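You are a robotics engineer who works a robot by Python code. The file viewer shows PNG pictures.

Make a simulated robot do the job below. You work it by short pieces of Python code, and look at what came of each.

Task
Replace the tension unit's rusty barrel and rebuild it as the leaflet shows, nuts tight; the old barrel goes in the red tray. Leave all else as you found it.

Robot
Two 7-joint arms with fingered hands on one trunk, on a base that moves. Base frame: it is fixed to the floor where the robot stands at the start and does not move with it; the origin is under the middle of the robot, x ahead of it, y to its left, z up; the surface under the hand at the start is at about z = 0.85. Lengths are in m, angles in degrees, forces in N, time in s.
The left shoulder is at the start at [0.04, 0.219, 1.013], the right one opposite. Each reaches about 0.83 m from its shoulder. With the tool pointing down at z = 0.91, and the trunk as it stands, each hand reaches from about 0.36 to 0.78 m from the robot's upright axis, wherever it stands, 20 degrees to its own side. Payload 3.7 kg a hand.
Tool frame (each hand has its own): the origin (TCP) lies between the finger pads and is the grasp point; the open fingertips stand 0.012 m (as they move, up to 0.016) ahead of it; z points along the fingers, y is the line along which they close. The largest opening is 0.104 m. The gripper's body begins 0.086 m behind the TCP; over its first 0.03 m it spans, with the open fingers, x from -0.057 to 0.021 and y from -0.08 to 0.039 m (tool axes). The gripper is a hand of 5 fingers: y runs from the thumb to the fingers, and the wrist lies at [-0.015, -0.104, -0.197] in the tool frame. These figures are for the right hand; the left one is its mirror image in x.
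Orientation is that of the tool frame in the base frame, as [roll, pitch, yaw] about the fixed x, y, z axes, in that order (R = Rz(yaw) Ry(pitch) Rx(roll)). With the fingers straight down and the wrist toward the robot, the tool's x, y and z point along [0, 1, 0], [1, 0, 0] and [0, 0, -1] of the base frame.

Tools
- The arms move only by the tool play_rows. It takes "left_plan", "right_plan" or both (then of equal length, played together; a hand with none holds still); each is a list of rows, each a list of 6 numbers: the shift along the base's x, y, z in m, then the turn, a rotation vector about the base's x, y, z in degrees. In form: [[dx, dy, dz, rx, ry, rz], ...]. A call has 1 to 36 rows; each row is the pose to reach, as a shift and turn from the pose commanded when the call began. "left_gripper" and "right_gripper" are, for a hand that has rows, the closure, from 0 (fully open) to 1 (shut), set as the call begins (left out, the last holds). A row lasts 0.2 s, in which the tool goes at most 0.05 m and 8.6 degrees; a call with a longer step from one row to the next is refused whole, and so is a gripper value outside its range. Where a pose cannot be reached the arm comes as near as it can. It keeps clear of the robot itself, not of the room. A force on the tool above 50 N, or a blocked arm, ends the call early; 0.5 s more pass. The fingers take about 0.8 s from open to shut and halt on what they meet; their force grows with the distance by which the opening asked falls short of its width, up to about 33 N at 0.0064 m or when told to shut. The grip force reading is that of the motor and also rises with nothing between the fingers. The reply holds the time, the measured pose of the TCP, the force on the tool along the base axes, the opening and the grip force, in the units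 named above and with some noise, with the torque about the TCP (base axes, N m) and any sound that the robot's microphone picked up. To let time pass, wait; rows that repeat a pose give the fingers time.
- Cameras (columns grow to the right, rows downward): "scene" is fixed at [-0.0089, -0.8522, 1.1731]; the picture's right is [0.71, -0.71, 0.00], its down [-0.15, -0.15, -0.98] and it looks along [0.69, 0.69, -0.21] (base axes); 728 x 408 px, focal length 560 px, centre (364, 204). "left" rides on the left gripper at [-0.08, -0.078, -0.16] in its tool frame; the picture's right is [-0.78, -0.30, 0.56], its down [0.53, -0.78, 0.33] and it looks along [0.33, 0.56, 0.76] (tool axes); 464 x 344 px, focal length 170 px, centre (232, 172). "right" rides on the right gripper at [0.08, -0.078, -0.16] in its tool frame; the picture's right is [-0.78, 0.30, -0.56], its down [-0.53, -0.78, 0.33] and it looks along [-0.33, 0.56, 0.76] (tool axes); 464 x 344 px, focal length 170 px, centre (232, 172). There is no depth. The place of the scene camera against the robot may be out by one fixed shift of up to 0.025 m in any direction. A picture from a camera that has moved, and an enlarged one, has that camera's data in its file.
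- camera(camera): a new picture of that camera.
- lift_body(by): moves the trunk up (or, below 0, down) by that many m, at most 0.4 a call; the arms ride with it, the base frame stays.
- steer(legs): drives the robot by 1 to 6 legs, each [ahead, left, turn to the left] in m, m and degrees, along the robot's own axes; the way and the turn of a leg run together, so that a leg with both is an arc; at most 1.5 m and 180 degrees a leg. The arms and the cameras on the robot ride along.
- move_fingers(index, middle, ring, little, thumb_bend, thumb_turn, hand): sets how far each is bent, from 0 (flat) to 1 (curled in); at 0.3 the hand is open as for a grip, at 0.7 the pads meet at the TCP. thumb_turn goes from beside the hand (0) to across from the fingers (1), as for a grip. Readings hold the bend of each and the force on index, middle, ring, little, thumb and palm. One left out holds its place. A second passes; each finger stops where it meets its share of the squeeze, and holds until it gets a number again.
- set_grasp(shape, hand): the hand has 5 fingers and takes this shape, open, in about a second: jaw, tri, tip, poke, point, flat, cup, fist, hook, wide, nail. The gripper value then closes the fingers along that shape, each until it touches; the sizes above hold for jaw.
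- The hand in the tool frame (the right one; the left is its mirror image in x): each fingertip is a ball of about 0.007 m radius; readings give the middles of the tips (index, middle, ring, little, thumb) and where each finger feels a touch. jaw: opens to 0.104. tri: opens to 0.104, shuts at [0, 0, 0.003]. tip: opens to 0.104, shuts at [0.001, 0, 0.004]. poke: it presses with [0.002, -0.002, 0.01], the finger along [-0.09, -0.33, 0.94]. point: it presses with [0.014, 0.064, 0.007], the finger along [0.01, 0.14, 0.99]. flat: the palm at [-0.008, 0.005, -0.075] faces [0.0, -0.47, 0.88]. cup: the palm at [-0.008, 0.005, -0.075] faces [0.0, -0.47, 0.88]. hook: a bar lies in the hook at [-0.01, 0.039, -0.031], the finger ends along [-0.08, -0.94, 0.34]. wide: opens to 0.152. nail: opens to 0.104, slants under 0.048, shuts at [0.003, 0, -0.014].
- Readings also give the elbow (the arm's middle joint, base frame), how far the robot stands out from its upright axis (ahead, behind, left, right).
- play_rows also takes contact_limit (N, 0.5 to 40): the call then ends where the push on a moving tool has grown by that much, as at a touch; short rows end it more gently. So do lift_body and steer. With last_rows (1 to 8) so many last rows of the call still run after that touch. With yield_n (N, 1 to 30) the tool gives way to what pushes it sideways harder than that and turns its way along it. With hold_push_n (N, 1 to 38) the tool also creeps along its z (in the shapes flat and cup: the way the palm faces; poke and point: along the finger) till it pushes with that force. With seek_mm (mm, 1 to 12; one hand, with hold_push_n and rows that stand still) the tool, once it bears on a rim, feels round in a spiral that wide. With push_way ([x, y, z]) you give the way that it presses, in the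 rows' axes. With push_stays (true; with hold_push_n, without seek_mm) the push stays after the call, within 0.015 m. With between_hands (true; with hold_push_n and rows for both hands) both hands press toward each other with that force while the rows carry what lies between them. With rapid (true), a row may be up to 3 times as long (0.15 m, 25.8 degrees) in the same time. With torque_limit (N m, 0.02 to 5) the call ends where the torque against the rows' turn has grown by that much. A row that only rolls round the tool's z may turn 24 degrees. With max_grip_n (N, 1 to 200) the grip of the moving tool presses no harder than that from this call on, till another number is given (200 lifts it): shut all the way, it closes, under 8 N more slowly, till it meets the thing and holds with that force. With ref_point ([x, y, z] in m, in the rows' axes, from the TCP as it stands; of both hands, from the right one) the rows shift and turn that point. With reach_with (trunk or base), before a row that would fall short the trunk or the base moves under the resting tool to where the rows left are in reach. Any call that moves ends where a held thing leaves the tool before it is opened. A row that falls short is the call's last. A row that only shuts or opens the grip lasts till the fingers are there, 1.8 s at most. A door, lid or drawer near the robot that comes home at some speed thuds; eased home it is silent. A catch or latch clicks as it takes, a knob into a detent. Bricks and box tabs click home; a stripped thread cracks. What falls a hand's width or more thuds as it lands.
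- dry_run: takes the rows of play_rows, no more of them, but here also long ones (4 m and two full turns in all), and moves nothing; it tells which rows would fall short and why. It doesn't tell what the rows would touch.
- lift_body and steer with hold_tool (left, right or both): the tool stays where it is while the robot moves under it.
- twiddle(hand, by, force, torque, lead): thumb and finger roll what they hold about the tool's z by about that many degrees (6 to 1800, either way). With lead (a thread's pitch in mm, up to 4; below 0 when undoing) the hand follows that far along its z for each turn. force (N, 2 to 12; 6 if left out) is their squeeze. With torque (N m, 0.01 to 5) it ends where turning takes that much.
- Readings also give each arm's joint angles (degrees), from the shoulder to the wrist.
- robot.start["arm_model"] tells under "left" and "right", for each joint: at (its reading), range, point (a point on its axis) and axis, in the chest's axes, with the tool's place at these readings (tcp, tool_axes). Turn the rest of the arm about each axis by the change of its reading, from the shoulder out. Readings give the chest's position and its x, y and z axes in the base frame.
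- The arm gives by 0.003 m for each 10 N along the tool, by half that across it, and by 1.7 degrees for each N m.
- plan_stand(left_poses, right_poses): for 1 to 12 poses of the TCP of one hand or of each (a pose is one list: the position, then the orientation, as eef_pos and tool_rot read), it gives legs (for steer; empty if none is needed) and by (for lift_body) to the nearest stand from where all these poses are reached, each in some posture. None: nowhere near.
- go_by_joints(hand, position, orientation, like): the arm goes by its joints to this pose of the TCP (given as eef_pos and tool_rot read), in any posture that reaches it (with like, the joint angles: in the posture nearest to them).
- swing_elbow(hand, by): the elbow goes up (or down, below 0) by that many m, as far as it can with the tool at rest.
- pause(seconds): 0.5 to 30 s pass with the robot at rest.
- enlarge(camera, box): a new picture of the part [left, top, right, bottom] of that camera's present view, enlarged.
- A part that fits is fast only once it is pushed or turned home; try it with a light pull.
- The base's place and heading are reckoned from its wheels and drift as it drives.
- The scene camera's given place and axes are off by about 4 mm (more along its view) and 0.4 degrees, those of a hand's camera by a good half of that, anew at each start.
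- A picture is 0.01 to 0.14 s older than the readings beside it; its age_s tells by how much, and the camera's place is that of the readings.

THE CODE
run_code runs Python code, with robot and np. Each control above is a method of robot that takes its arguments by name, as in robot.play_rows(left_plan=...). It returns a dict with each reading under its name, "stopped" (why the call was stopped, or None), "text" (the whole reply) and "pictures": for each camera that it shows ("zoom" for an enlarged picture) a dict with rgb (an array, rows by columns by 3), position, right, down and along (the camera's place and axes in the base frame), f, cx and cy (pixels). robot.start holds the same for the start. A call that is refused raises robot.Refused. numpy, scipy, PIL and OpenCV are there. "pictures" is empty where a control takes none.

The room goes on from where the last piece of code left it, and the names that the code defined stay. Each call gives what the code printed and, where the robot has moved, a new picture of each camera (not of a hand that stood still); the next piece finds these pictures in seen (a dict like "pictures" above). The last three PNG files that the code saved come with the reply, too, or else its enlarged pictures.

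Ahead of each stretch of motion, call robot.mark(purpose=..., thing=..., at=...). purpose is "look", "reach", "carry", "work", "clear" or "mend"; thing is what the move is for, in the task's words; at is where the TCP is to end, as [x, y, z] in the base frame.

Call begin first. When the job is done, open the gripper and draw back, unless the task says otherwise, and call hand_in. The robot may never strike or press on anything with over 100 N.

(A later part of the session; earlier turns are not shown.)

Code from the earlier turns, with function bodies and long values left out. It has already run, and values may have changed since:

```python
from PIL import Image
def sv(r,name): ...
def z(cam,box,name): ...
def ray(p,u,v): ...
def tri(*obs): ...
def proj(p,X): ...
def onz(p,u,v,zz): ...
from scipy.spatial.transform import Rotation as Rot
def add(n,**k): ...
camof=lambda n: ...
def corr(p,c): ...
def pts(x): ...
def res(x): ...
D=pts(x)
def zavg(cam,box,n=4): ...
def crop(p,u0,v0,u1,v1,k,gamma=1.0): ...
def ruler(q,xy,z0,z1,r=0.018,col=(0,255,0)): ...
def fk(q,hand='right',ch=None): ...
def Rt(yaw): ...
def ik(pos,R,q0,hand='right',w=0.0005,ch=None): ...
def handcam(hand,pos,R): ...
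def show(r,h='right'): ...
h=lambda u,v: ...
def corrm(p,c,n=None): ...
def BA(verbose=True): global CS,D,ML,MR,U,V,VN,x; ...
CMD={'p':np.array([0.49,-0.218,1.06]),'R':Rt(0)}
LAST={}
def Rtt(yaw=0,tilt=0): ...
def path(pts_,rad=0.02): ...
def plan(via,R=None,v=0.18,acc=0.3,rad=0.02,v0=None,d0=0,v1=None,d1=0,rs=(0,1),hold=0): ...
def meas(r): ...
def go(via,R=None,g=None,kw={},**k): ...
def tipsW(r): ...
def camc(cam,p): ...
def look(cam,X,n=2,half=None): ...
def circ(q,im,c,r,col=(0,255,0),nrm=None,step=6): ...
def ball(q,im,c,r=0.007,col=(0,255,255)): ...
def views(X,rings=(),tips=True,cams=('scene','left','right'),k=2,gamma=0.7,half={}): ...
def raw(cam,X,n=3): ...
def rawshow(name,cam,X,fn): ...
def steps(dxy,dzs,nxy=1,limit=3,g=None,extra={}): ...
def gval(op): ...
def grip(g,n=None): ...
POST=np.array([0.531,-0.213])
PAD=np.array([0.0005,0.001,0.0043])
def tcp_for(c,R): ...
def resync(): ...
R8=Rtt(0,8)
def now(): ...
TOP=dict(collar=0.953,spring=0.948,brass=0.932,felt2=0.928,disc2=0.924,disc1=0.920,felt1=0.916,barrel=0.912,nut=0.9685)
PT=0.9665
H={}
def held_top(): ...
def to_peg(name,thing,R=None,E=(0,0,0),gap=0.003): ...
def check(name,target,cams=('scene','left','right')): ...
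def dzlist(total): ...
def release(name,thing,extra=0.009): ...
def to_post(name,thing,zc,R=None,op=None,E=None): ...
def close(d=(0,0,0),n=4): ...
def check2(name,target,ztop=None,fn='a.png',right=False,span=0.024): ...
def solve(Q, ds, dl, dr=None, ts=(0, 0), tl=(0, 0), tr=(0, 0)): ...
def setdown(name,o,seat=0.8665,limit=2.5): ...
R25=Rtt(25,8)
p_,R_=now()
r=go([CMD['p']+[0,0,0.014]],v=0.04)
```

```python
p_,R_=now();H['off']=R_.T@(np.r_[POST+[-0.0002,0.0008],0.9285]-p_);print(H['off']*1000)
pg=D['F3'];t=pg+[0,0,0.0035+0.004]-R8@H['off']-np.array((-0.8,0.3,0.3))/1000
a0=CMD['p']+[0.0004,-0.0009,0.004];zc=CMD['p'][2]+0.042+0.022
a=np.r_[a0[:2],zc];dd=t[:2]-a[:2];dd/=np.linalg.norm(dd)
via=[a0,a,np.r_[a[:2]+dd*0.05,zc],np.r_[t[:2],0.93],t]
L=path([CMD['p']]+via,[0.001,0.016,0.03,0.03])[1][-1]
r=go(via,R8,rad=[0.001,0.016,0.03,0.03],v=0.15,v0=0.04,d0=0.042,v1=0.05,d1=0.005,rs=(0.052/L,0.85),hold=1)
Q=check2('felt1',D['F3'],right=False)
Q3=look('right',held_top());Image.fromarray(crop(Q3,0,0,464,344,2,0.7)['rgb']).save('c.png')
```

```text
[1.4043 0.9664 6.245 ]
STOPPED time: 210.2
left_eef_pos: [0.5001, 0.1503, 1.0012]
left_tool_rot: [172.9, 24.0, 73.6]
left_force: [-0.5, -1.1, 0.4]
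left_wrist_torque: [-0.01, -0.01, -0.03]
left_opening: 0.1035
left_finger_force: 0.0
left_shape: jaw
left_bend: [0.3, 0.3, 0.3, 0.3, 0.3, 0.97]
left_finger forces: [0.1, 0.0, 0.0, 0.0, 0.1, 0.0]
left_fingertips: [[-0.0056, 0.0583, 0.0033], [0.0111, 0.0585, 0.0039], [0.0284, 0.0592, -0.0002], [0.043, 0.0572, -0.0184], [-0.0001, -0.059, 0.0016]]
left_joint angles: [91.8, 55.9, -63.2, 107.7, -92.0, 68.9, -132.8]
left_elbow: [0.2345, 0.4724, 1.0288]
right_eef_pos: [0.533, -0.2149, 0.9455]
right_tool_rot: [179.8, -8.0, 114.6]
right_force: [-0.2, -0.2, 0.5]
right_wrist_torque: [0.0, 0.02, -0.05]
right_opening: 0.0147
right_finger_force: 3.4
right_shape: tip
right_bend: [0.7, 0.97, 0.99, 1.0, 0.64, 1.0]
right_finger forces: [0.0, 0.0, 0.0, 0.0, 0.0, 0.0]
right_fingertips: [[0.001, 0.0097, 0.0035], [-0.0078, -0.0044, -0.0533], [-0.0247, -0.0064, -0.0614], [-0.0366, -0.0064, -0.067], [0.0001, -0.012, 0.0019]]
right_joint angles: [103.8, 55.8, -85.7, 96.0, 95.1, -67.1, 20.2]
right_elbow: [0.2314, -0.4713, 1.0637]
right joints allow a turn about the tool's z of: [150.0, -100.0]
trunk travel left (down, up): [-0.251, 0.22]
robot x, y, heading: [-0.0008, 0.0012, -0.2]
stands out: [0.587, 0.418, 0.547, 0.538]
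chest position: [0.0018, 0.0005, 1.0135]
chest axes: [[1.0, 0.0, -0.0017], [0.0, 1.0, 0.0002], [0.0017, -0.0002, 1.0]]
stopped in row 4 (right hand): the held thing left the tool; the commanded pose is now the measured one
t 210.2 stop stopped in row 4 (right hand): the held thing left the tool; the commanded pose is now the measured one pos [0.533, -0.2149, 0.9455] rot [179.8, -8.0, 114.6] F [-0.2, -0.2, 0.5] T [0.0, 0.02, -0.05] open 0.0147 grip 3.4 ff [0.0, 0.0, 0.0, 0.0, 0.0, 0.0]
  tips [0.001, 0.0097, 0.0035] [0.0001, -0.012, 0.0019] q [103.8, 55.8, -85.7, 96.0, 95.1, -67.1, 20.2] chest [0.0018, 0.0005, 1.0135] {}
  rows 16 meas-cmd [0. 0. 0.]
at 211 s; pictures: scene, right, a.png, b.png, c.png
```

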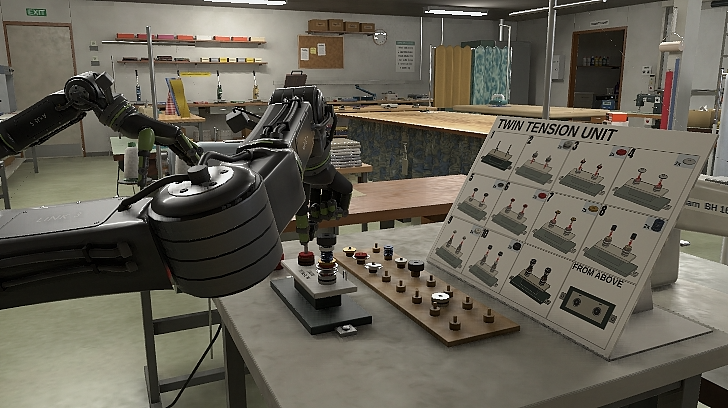

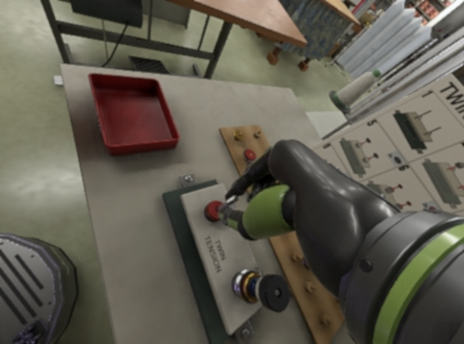

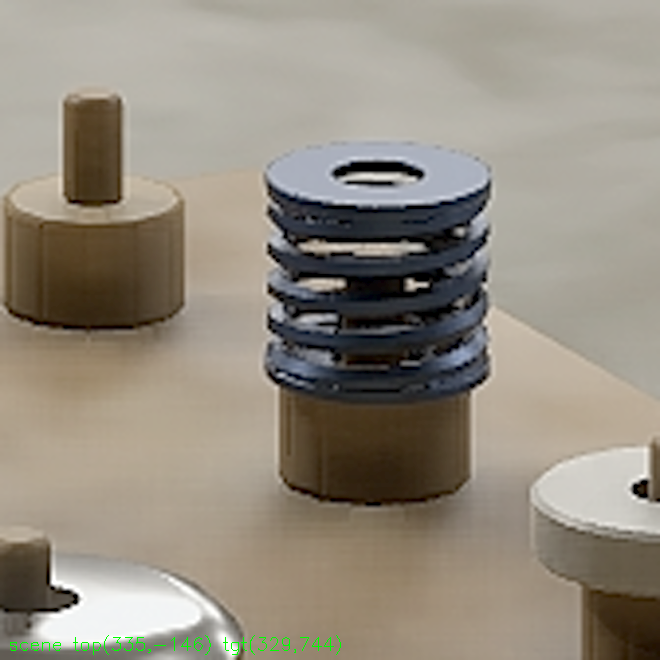

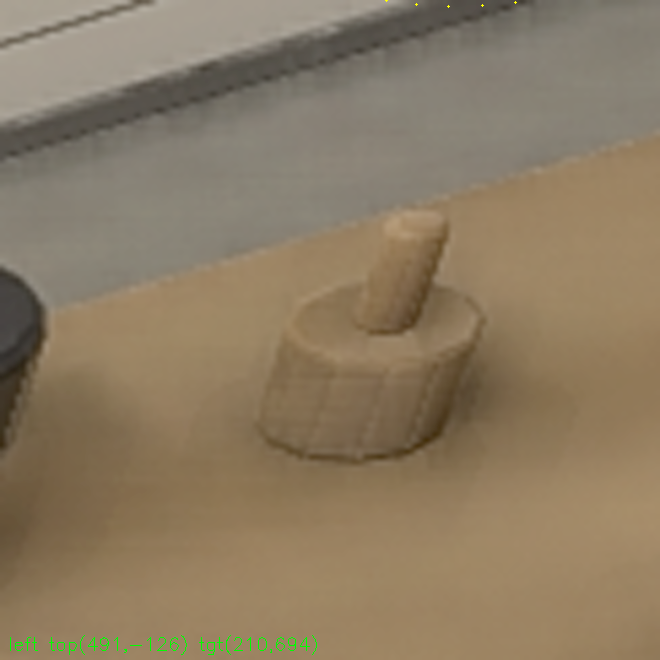

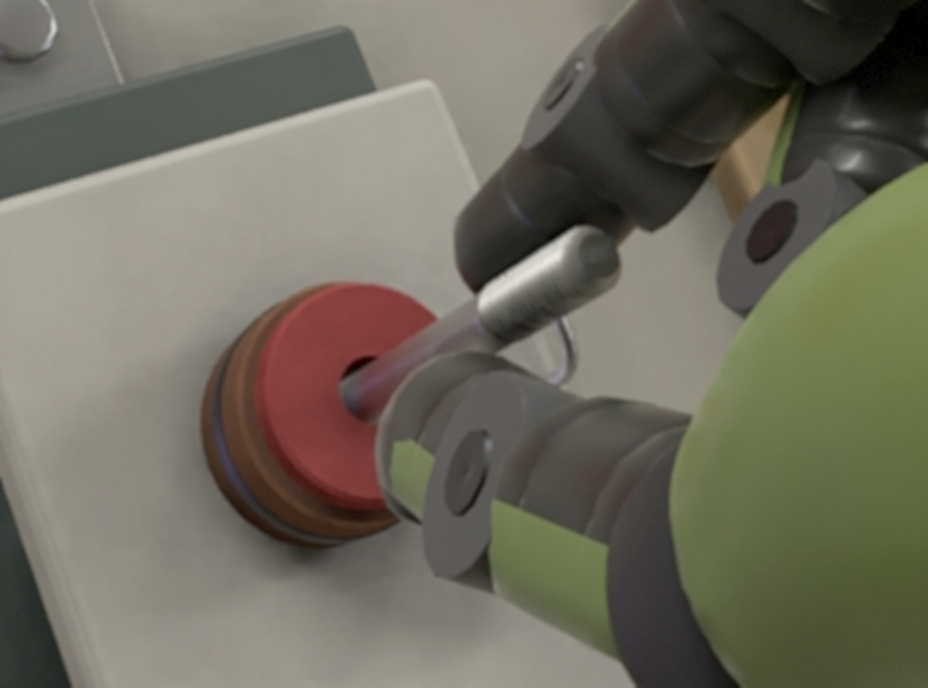

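```python
def handfix(Qr,dpx,X):
    # true hand shift (xy) against the reported pose, from where a known point really shows in the right picture
    uv=proj(Qr,X)+np.array(dpx);Y=onz(Qr,uv[0],uv[1],X[2]);return np.r_[(X-Y)[:2],0]
p_,R_=now();print(p_,CMD['p'],Rot.from_matrix(R_).as_euler('xyz',degrees=True))
Q=views(np.r_[POST,0.935],rings=[(np.r_[POST,PT],0.002),(np.r_[POST,0.916],0.0115),(np.r_[POST,0.947],0.003)],tips=False,cams=('left','right','scene'))
print(proj(Q['right'],np.r_[POST,PT]),proj(Q['left'],np.r_[POST,PT]))
```

```text
[ 0.5313 -0.2167  0.9452] [ 0.533  -0.2149  0.9455] [179.7215  -8.1209 114.7232]
[612.5926 250.1075] [577.2305 149.4853]
at 211 s; pictures: a.png, b.png, c.png
```

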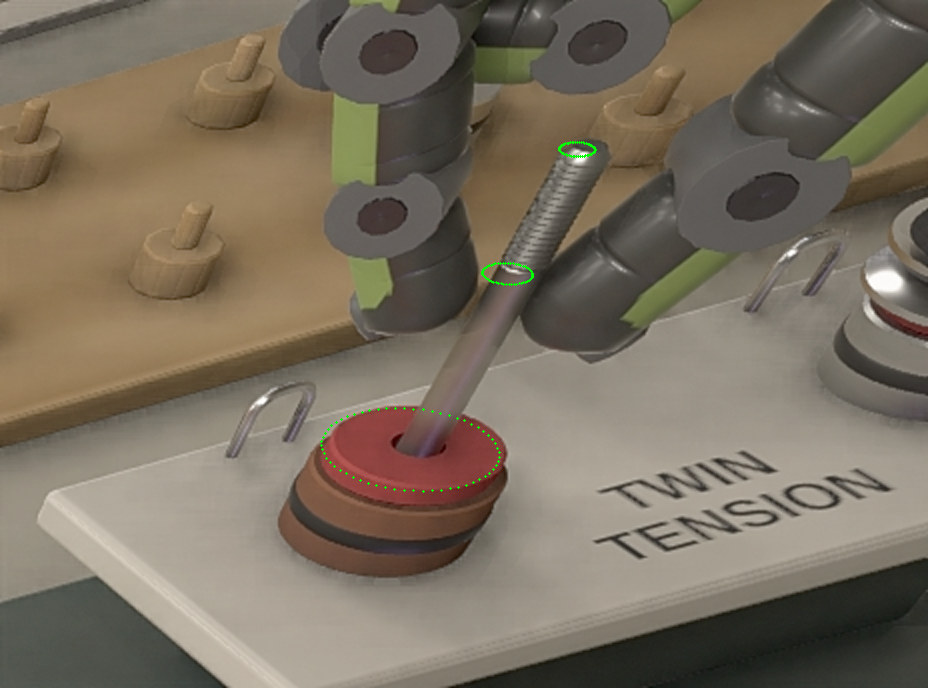

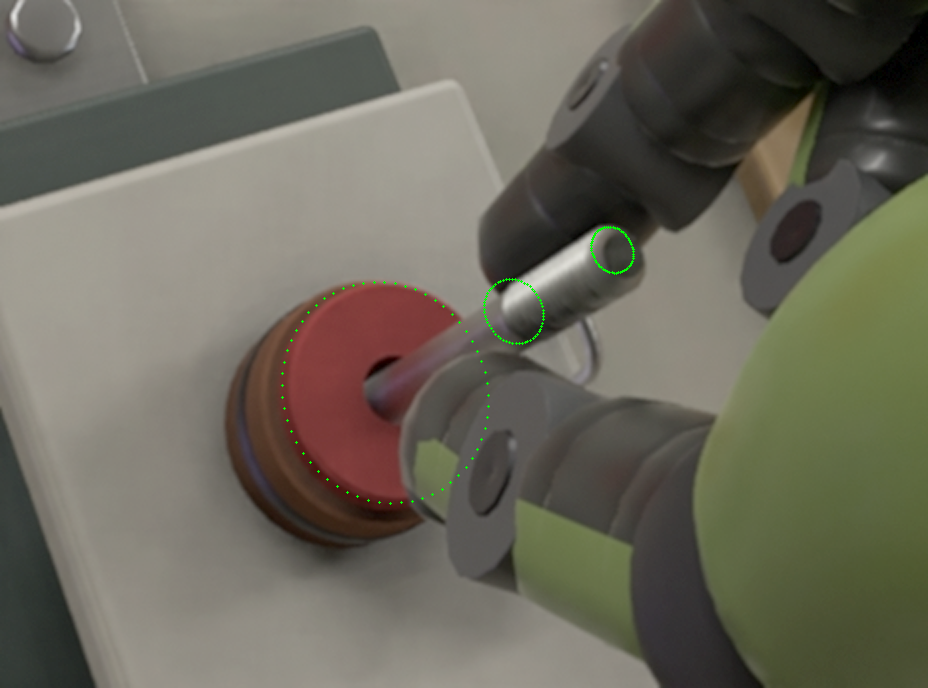

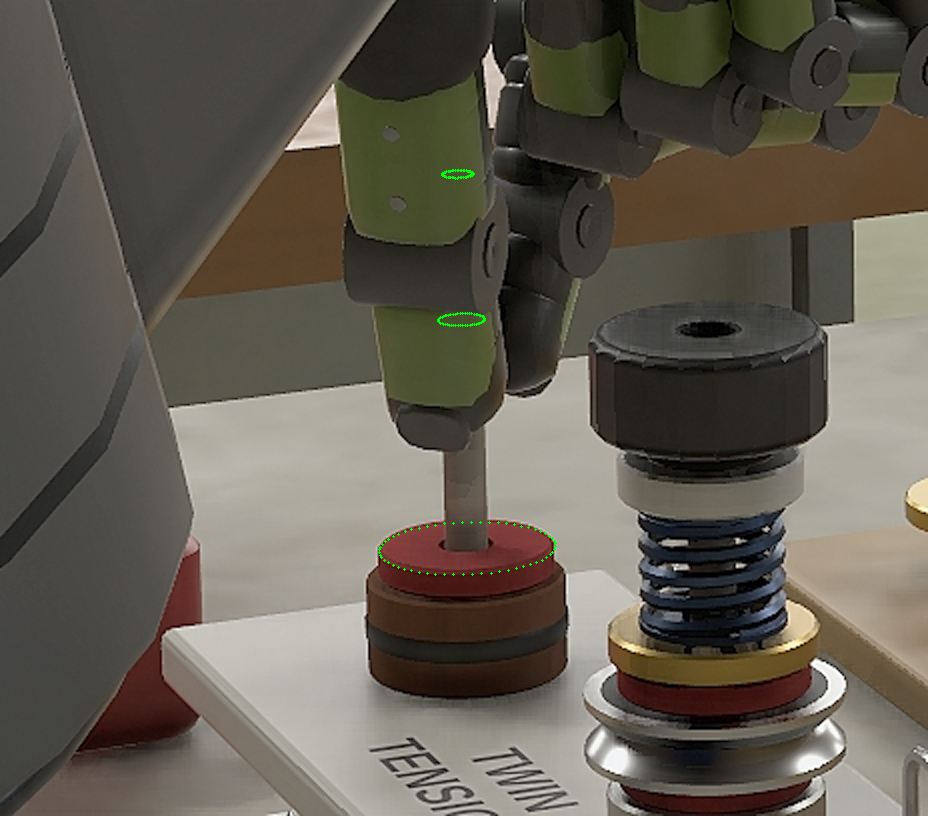

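```python
dfix=handfix(Q['right'],(9,5),np.r_[POST,PT]);print(dfix*1000)
robot.mark(purpose='mend',thing='lower felt',at=[0.5305,-0.2142,0.920])
grip(gval(0.032))
R25L=R25@Rot.from_euler('x',-2,degrees=True).as_matrix()
pad=p_+dfix+R_@PAD;print('pad',pad)
d=np.r_[POST+[-0.0001,0.0003]-pad[:2],-0.025];print(d*1000)
r=go([CMD['p']+[d[0],d[1],-0.006],CMD['p']+d],R25L,v=0.04,rad=0.003,rs=(0,0.6),hold=1)
p_,R_=now();print(p_,(p_-CMD['p'])*1000,'pad',p_+R_@PAD)
Q=views(np.r_[POST,0.925],rings=[(np.r_[POST,PT],0.002),(np.r_[POST,0.916],0.0115)],tips=False,cams=('left','right','scene'))
print(proj(Q['right'],np.r_[POST,PT]),proj(Q['left'],np.r_[POST,PT]))
```

```text
[-0.3814  0.8331  0.    ]
t 211.6 stop None pos [0.533, -0.2146, 0.9457] rot [179.8, -8.0, 114.6] F [0.4, -1.3, 0.0] T [0.01, -0.04, 0.01] open 0.0356 grip 0.0 ff [0.1, 0.0, 0.0, 0.0, 0.0, 0.0]
  tips [-0.0004, 0.0253, 0.0046] [-0.0001, -0.0248, 0.0026] q [103.8, 55.7, -85.7, 96.0, 95.1, -67.1, 20.2] chest [0.0017, 0.0005, 1.0135] {}
pad [ 0.5314 -0.2145  0.9411]
[ -0.4533   1.7759 -25.    ]
t 212.8 stop None pos [0.532, -0.2125, 0.9208] rot [178.1, -8.1, 115.0] F [0.3, -0.4, -0.6] T [-0.05, 0.01, 0.04] open 0.0359 grip 0.1 ff [0.1, 0.1, 0.1, 0.1, 0.2, 0.0]
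  tips [-0.0008, 0.0242, 0.0042] [-0.0001, -0.0248, 0.0026] q [100.5, 57.8, -86.1, 99.2, 92.2, -62.4, 21.2] chest [0.0017, 0.0005, 1.0135] {}
  rows 5 meas-cmd [-0.5  0.6  0.3]
[ 0.5298 -0.2138  0.9188] [-2.702  -0.6343 -1.7058] pad [ 0.5304 -0.2123  0.9146]
[710.5005 183.2267] [604.7509  91.4011]
at 213 s; pictures: scene, right, a.png, b.png, c.png
```

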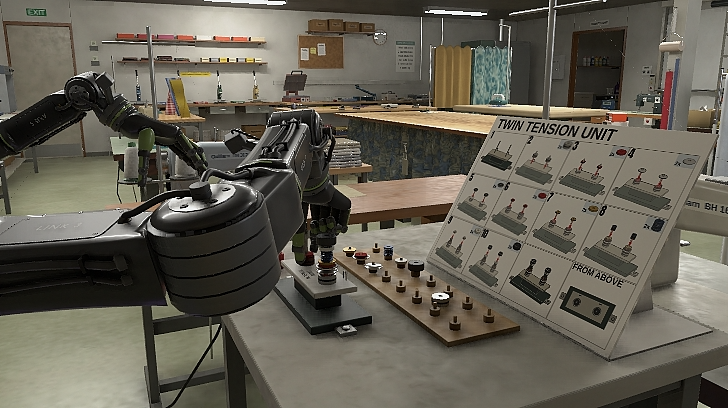

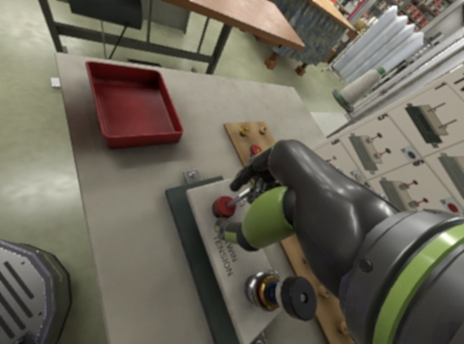

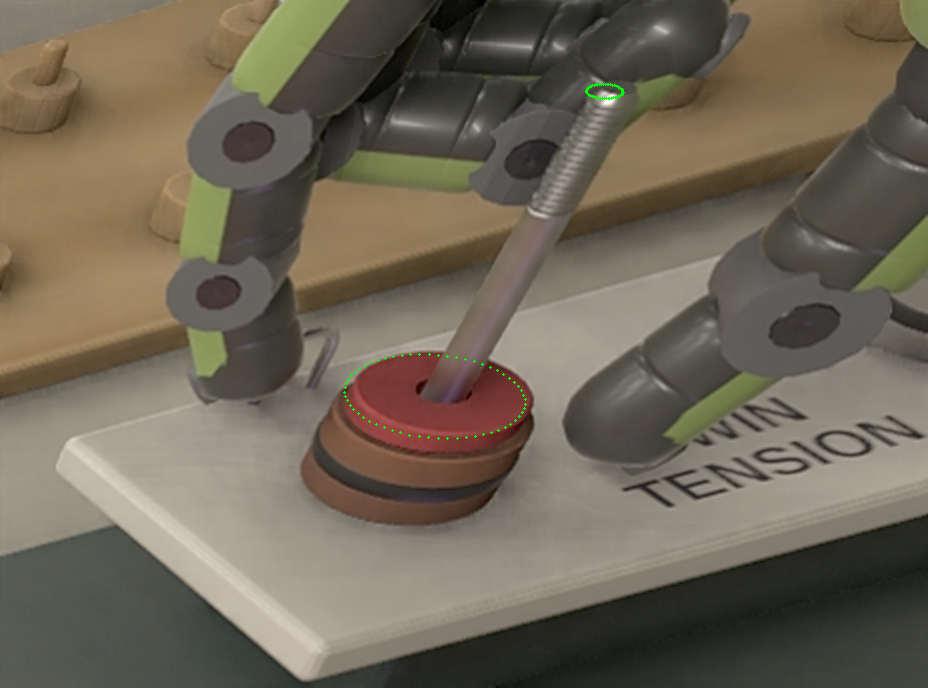

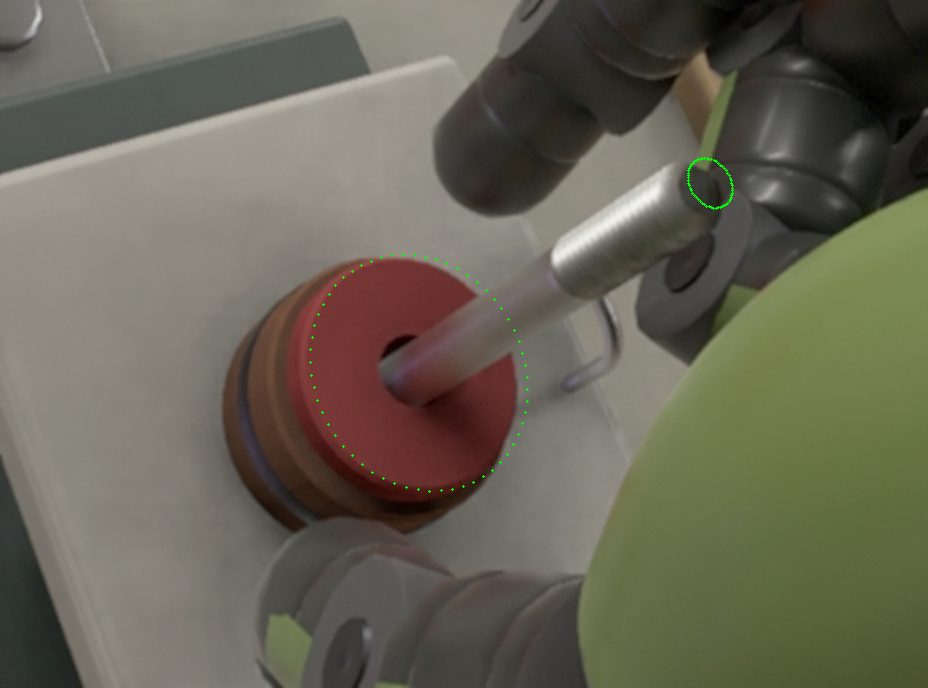

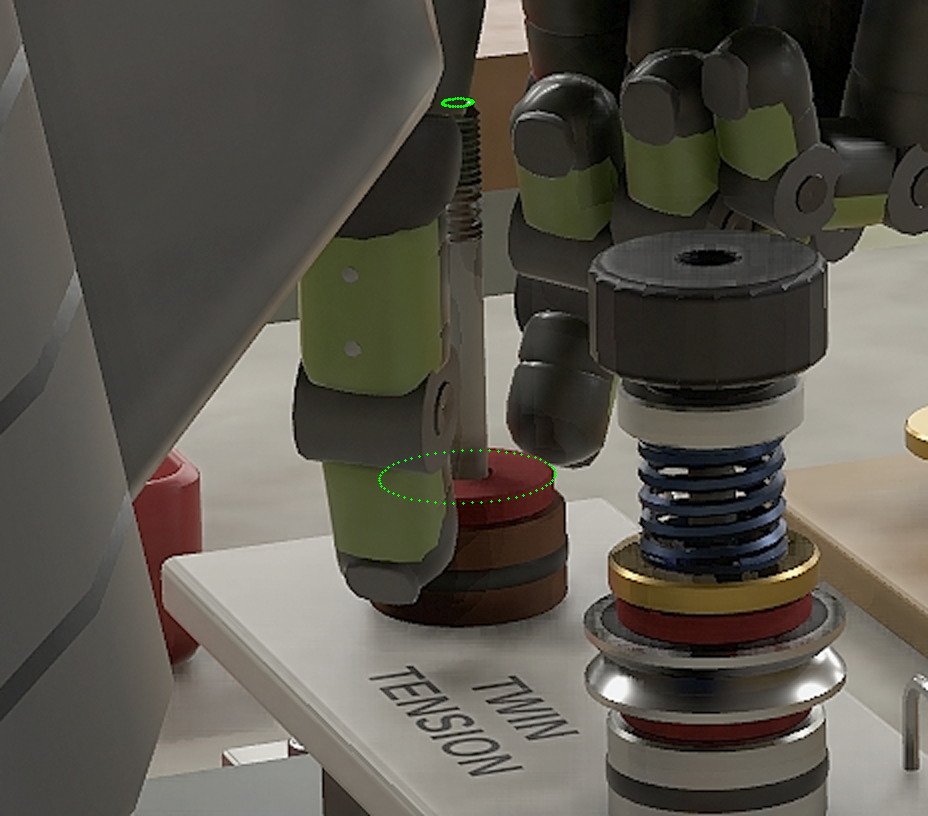

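```python
r=close((0,-0.1,-1.3),n=5)
p_,R_=now();print(p_,(p_-CMD['p'])*1000,'pad',p_+R_@PAD)
Q=views(np.r_[POST,0.925],rings=[(np.r_[POST,PT],0.002)],tips=False,cams=('left','right','scene'))
```

```text
t 214.8 stop None pos [0.5322, -0.2129, 0.9207] rot [178.1, -8.1, 114.9] F [-0.2, -0.1, 2.1] T [0.04, -0.01, -0.02] open 0.0167 grip 5.1 ff [4.8, 0.1, 0.1, 0.1, 4.5, 0.0]
  tips [0.001, 0.0131, 0.004] [-0.0004, -0.0194, 0.0036] q [100.5, 57.8, -86.1, 99.1, 92.2, -62.3, 21.1] chest [0.0014, 0.0006, 1.0135] {'right_touch': [[0.0011, 0.0086, 0.0047], None, None, None, [0.0004, -0.0136, 0.0035]]}
[ 0.53   -0.2141  0.9185] [-2.5455 -0.9239 -0.674 ] pad [ 0.5306 -0.2127  0.9144]
at 215 s; pictures: scene, right, a.png, b.png, c.png
```

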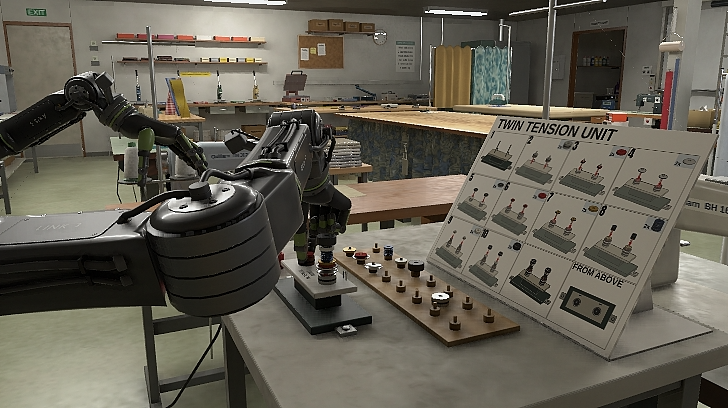

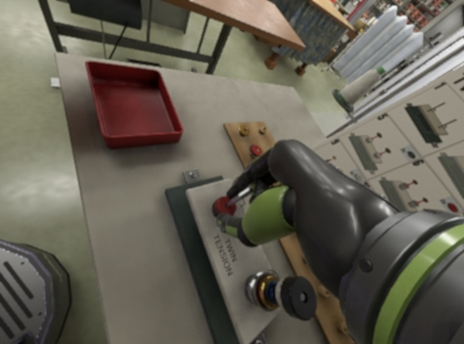

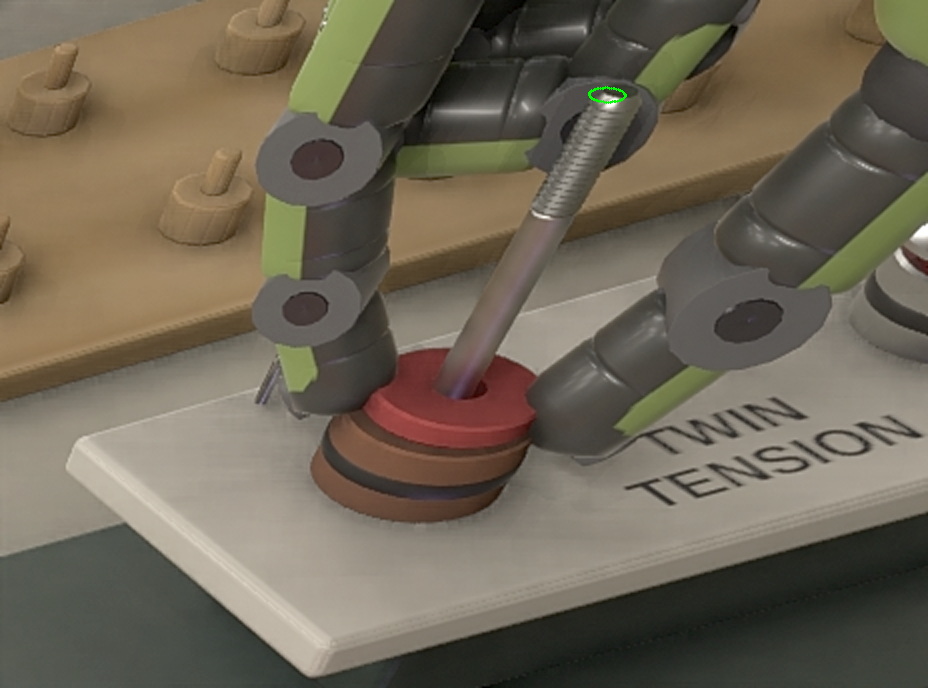

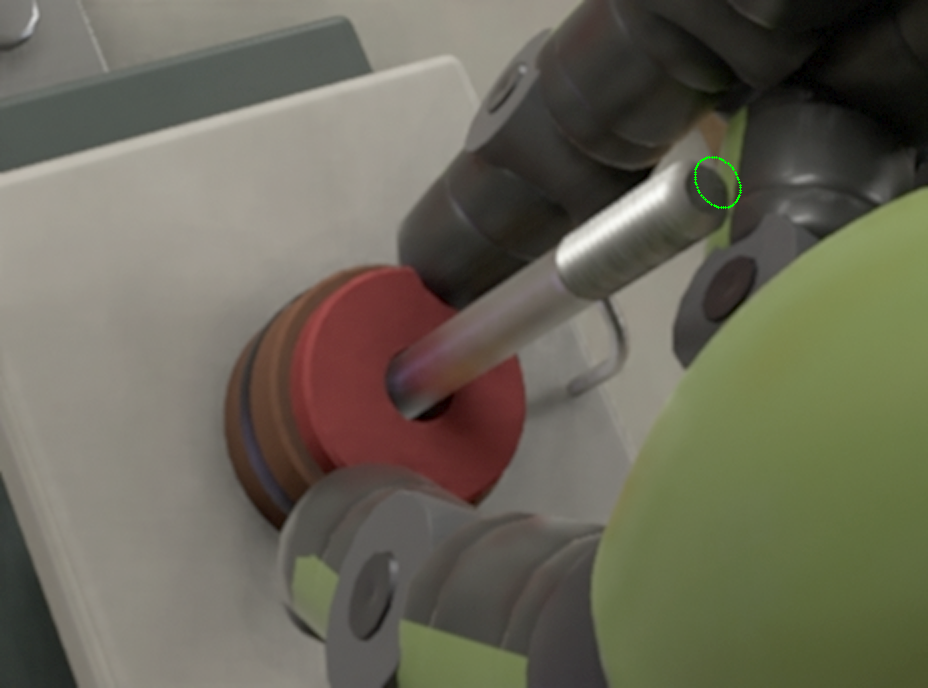

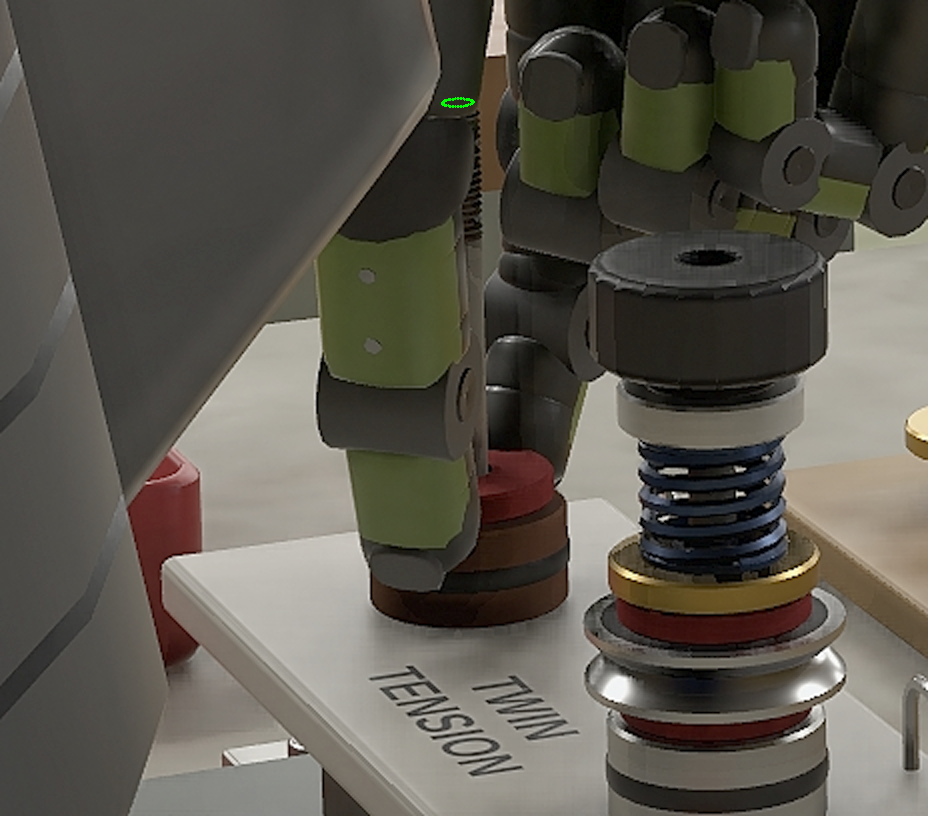

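```python
robot.mark(purpose='carry',thing='lower felt',at=[0.646,-0.277,0.873])
r=go([CMD['p']+[0.0003,0.0002,0.012]],v=0.035,hold=2);print(r.get('right_mean force'))
Q=views(np.r_[POST,0.93],rings=[(np.r_[POST,PT],0.002),(np.r_[POST,0.927],0.0115)],tips=False,cams=('left','right'))
```

```text
t 216.0 stop None pos [0.5323, -0.2132, 0.932] rot [178.1, -8.1, 115.0] F [0.0, -0.1, 0.3] T [0.0, -0.03, -0.03] open 0.0168 grip 5.1 ff [3.9, 0.0, 0.0, 0.0, 3.9, 0.0]
  tips [0.001, 0.0131, 0.004] [0.0, -0.0182, 0.0029] q [101.4, 57.4, -85.3, 98.5, 93.0, -63.8, 20.9] chest [0.0017, 0.0005, 1.0135] {'right_touch': [[0.001, 0.0077, 0.0043], None, None, None, [0.0, -0.0132, 0.003]]}
  rows 5 meas-cmd [-0.5 -0.2  0.8]
[-0.16, 0.05, 0.01]
at 216 s; pictures: scene, right, a.png, b.png
```

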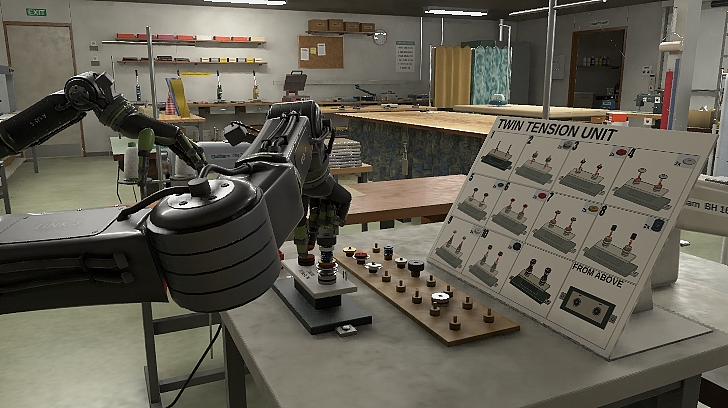

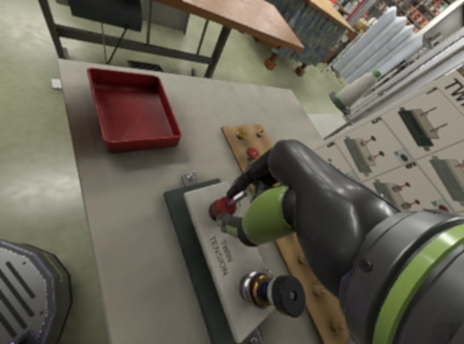

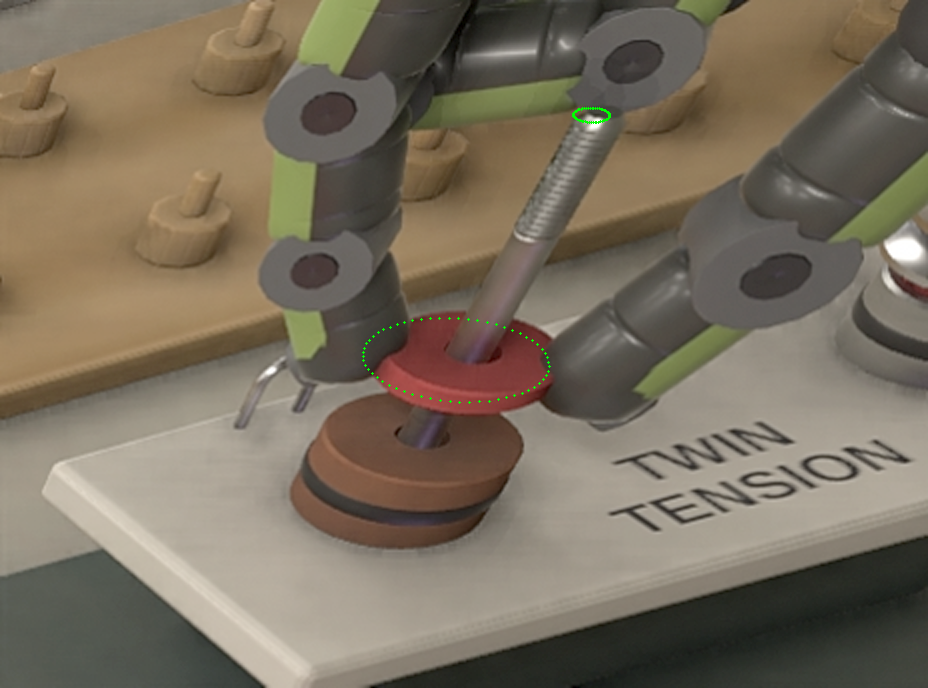

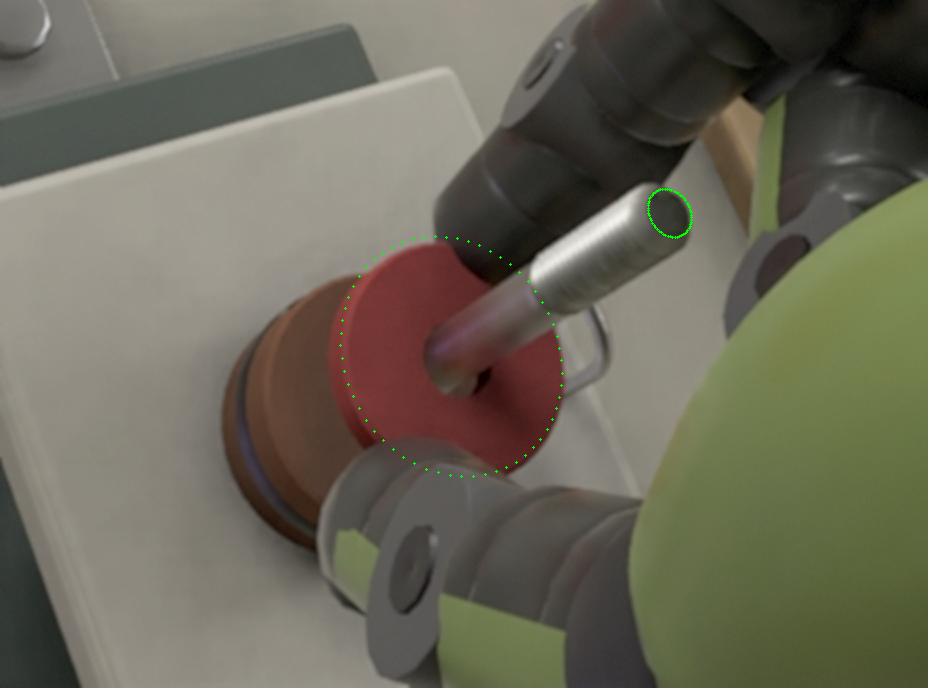

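```python
R8L=R8@Rot.from_euler('x',-2,degrees=True).as_matrix()
TOP['felt1']=0.9275;H['dxy']=np.array([-0.0004,-0.0003])
r=to_peg('felt1','lower felt',R=R8L,E=(-1.5,0.0,0.0),gap=0.0035)
TOP['felt1']=0.916
Q=check2('felt1',D['F3'],right=False)
Q3=look('right',held_top());Image.fromarray(crop(Q3,0,0,464,344,2,0.7)['rgb']).save('c.png')
```

```text
part top in tool [0.3797 0.4468 2.8041]
t 219.5 stop None pos [0.6473, -0.2782, 0.8845] rot [178.1, -7.9, 90.1] F [-0.2, 0.0, 0.2] T [0.01, -0.02, 0.03] open 0.0185 grip 5.3 ff [4.2, 0.0, 0.0, 0.0, 4.0, 0.0]
  tips [0.001, 0.0131, 0.004] [-0.0005, -0.0186, 0.002] q [98.2, 47.3, -91.4, 75.0, 80.6, -58.3, 33.8] chest [0.002, 0.0005, 1.013] {'right_touch': [[0.0018, 0.009, 0.0035], None, None, None, [-0.0001, -0.0134, 0.0012]]}
  rows 14 meas-cmd [-0.4 -0.8 -0.6]
at 220 s; pictures: scene, right, a.png, b.png, c.png
```

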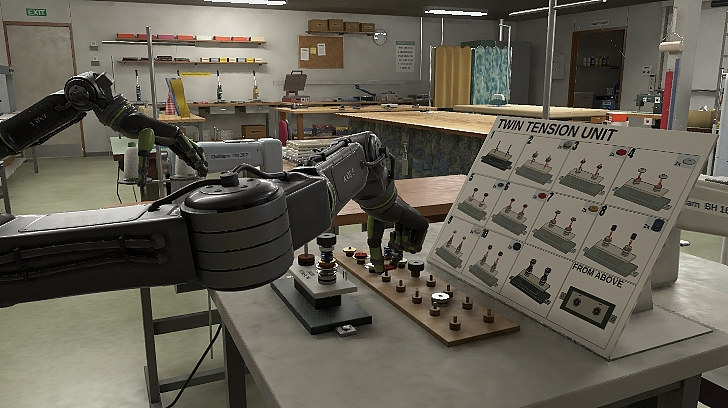

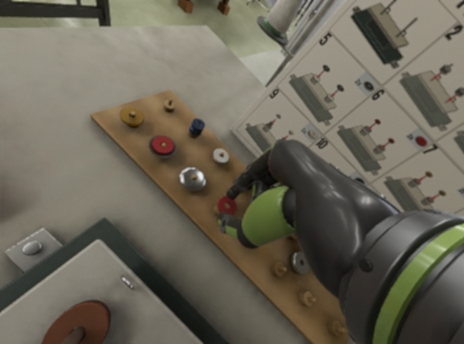

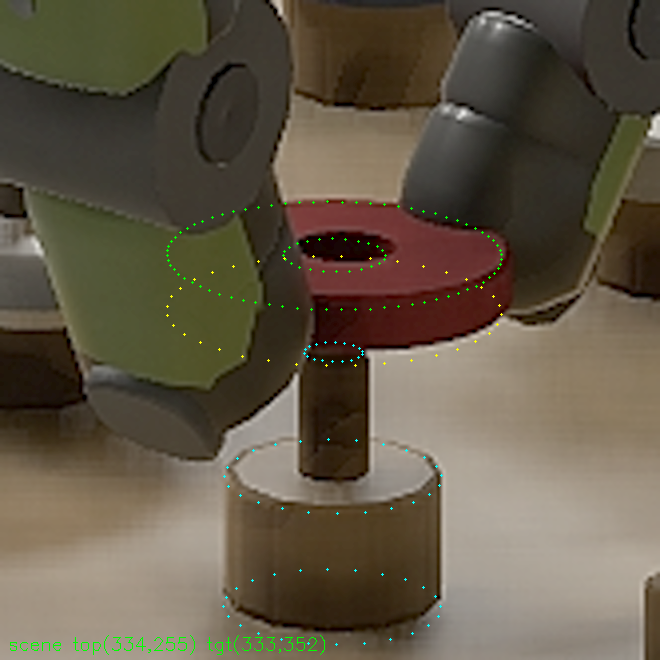

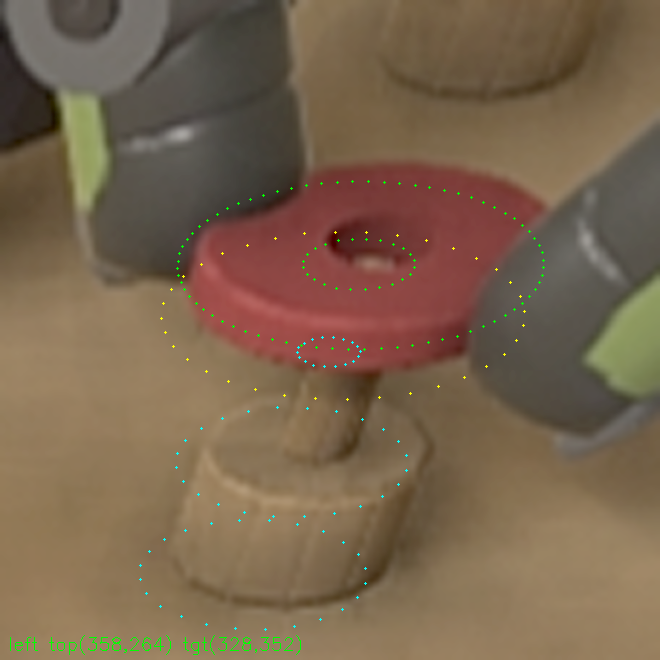

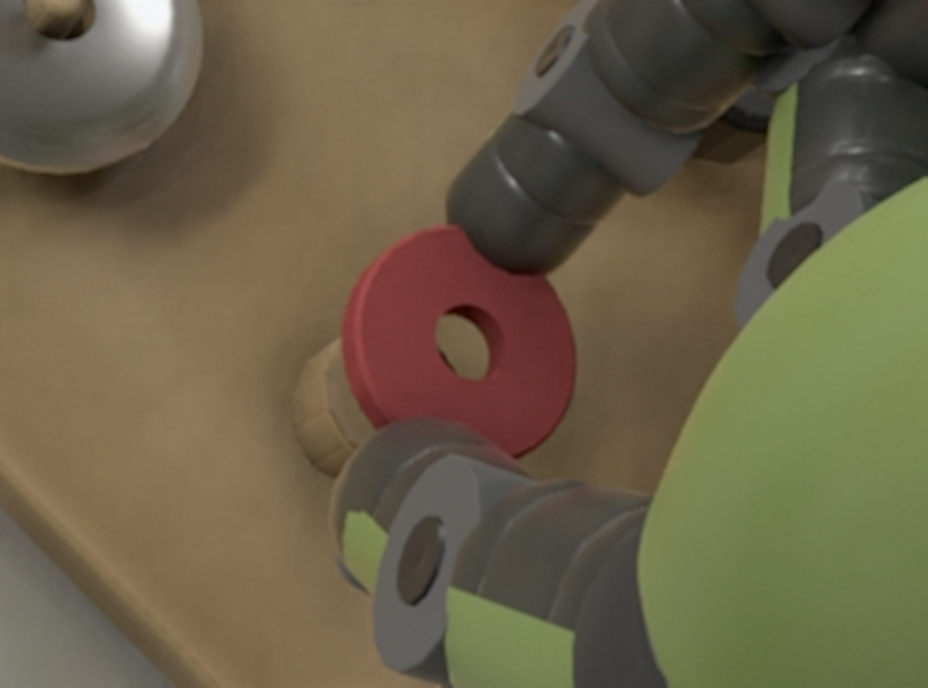

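```python
o=solve(Q,(12,-8),(22,-22),tl=(22,-10))
r=setdown('felt1',o)
Q=check2('felt1',D['F3'],ztop=0.8665+0.004)
```

```text
offset mm [ 0.6479 -0.4683  0.5653] resid [0.01 0.01]
t 221.3 stop None pos [0.6458, -0.2774, 0.8751] rot [178.1, -7.9, 90.1] F [0.9, 0.0, -0.1] T [0.0, -0.02, 0.0] open 0.0185 grip 5.1 ff [4.1, 0.1, 0.1, 0.1, 4.1, 0.0]
  tips [0.001, 0.0131, 0.004] [-0.0005, -0.0186, 0.002] q [97.0, 47.6, -91.6, 75.8, 79.7, -57.3, 34.7] chest [0.002, 0.0005, 1.013] {'right_touch': [[0.0011, 0.0094, 0.0045], None, None, None, [-0.0006, -0.0134, 0.0019]]}
  moved [-1.5  0.8 -9.4] asked [ -0.6   0.5 -12. ] None
at 221 s; pictures: scene, right, a.png, b.png
```

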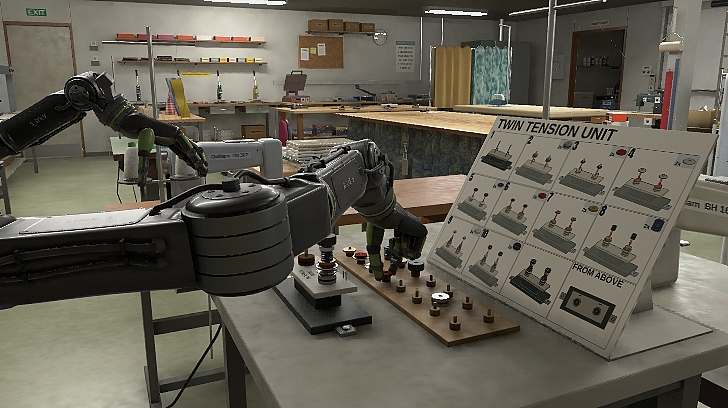

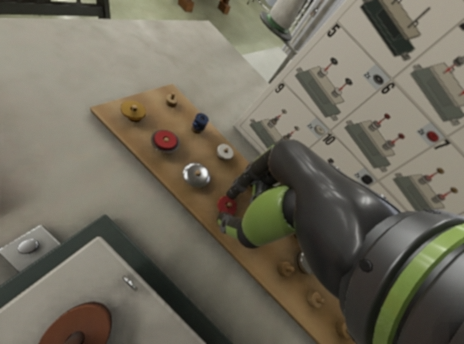

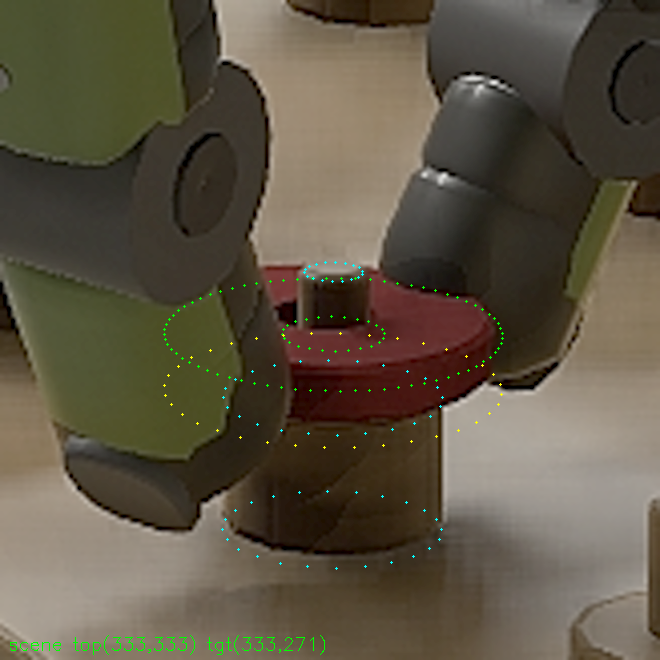

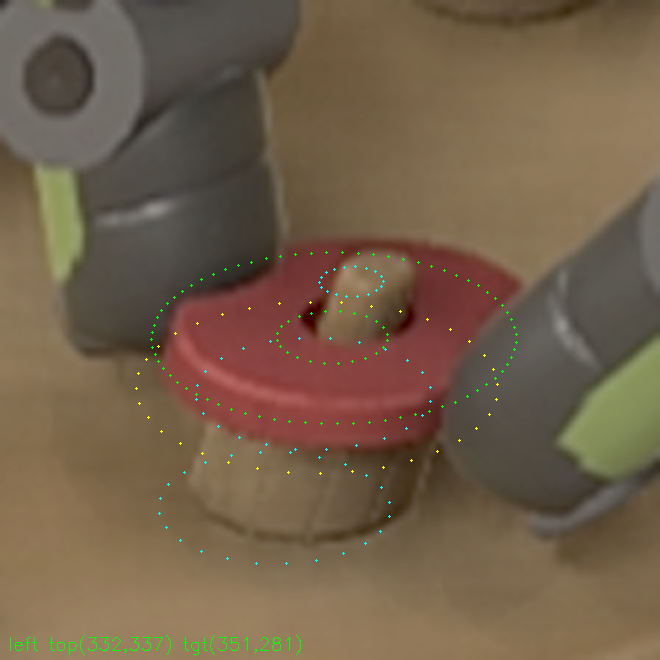

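```python
release('felt1','lower felt')
EP25=np.array([-1.9,-1.1,-0.3])
r=to_post('barrel','rusty barrel',0.9085,R=R25L,E=EP25)
p_,R_=now();print(p_,(p_-CMD['p'])*1000,'pad',p_+R_@PAD)
Q=views(np.r_[POST,0.922],rings=[(np.r_[POST,0.912],0.013),(np.r_[POST,PT],0.002)],tips=False)
```

```text
t 222.6 stop None pos [0.6458, -0.2775, 0.8753] rot [178.1, -7.9, 90.1] F [0.6, 0.1, -0.2] T [0.0, -0.01, 0.04] open 0.0354 grip 0.1 ff [0.0, 0.0, 0.0, 0.0, 0.0, 0.1]
  tips [0.0, 0.0241, 0.0046] [-0.0001, -0.025, 0.0028] q [97.0, 47.6, -91.6, 75.8, 79.7, -57.3, 34.7] chest [0.002, 0.0005, 1.013] {}
t 225.4 stop None pos [0.5324, -0.2138, 0.9135] rot [178.0, -8.2, 114.8] F [1.6, -0.8, -0.5] T [0.0, 0.02, 0.01] open 0.0391 grip 0.1 ff [0.1, 0.0, 0.1, 0.0, 0.1, 0.0]
  tips [0.0, 0.0266, 0.0038] [-0.0003, -0.0265, 0.003] q [99.0, 58.0, -85.7, 99.7, 91.1, -61.5, 21.6] chest [0.0012, 0.0006, 1.0165] {}
  rows 13 meas-cmd [ 0.1 -0.4  0.5]
[ 0.5302 -0.2139  0.9138] [-2.1042 -0.4814  0.8514] pad [ 0.5308 -0.2124  0.9097]
at 225 s; pictures: scene, right, a.png, b.png, c.png
```

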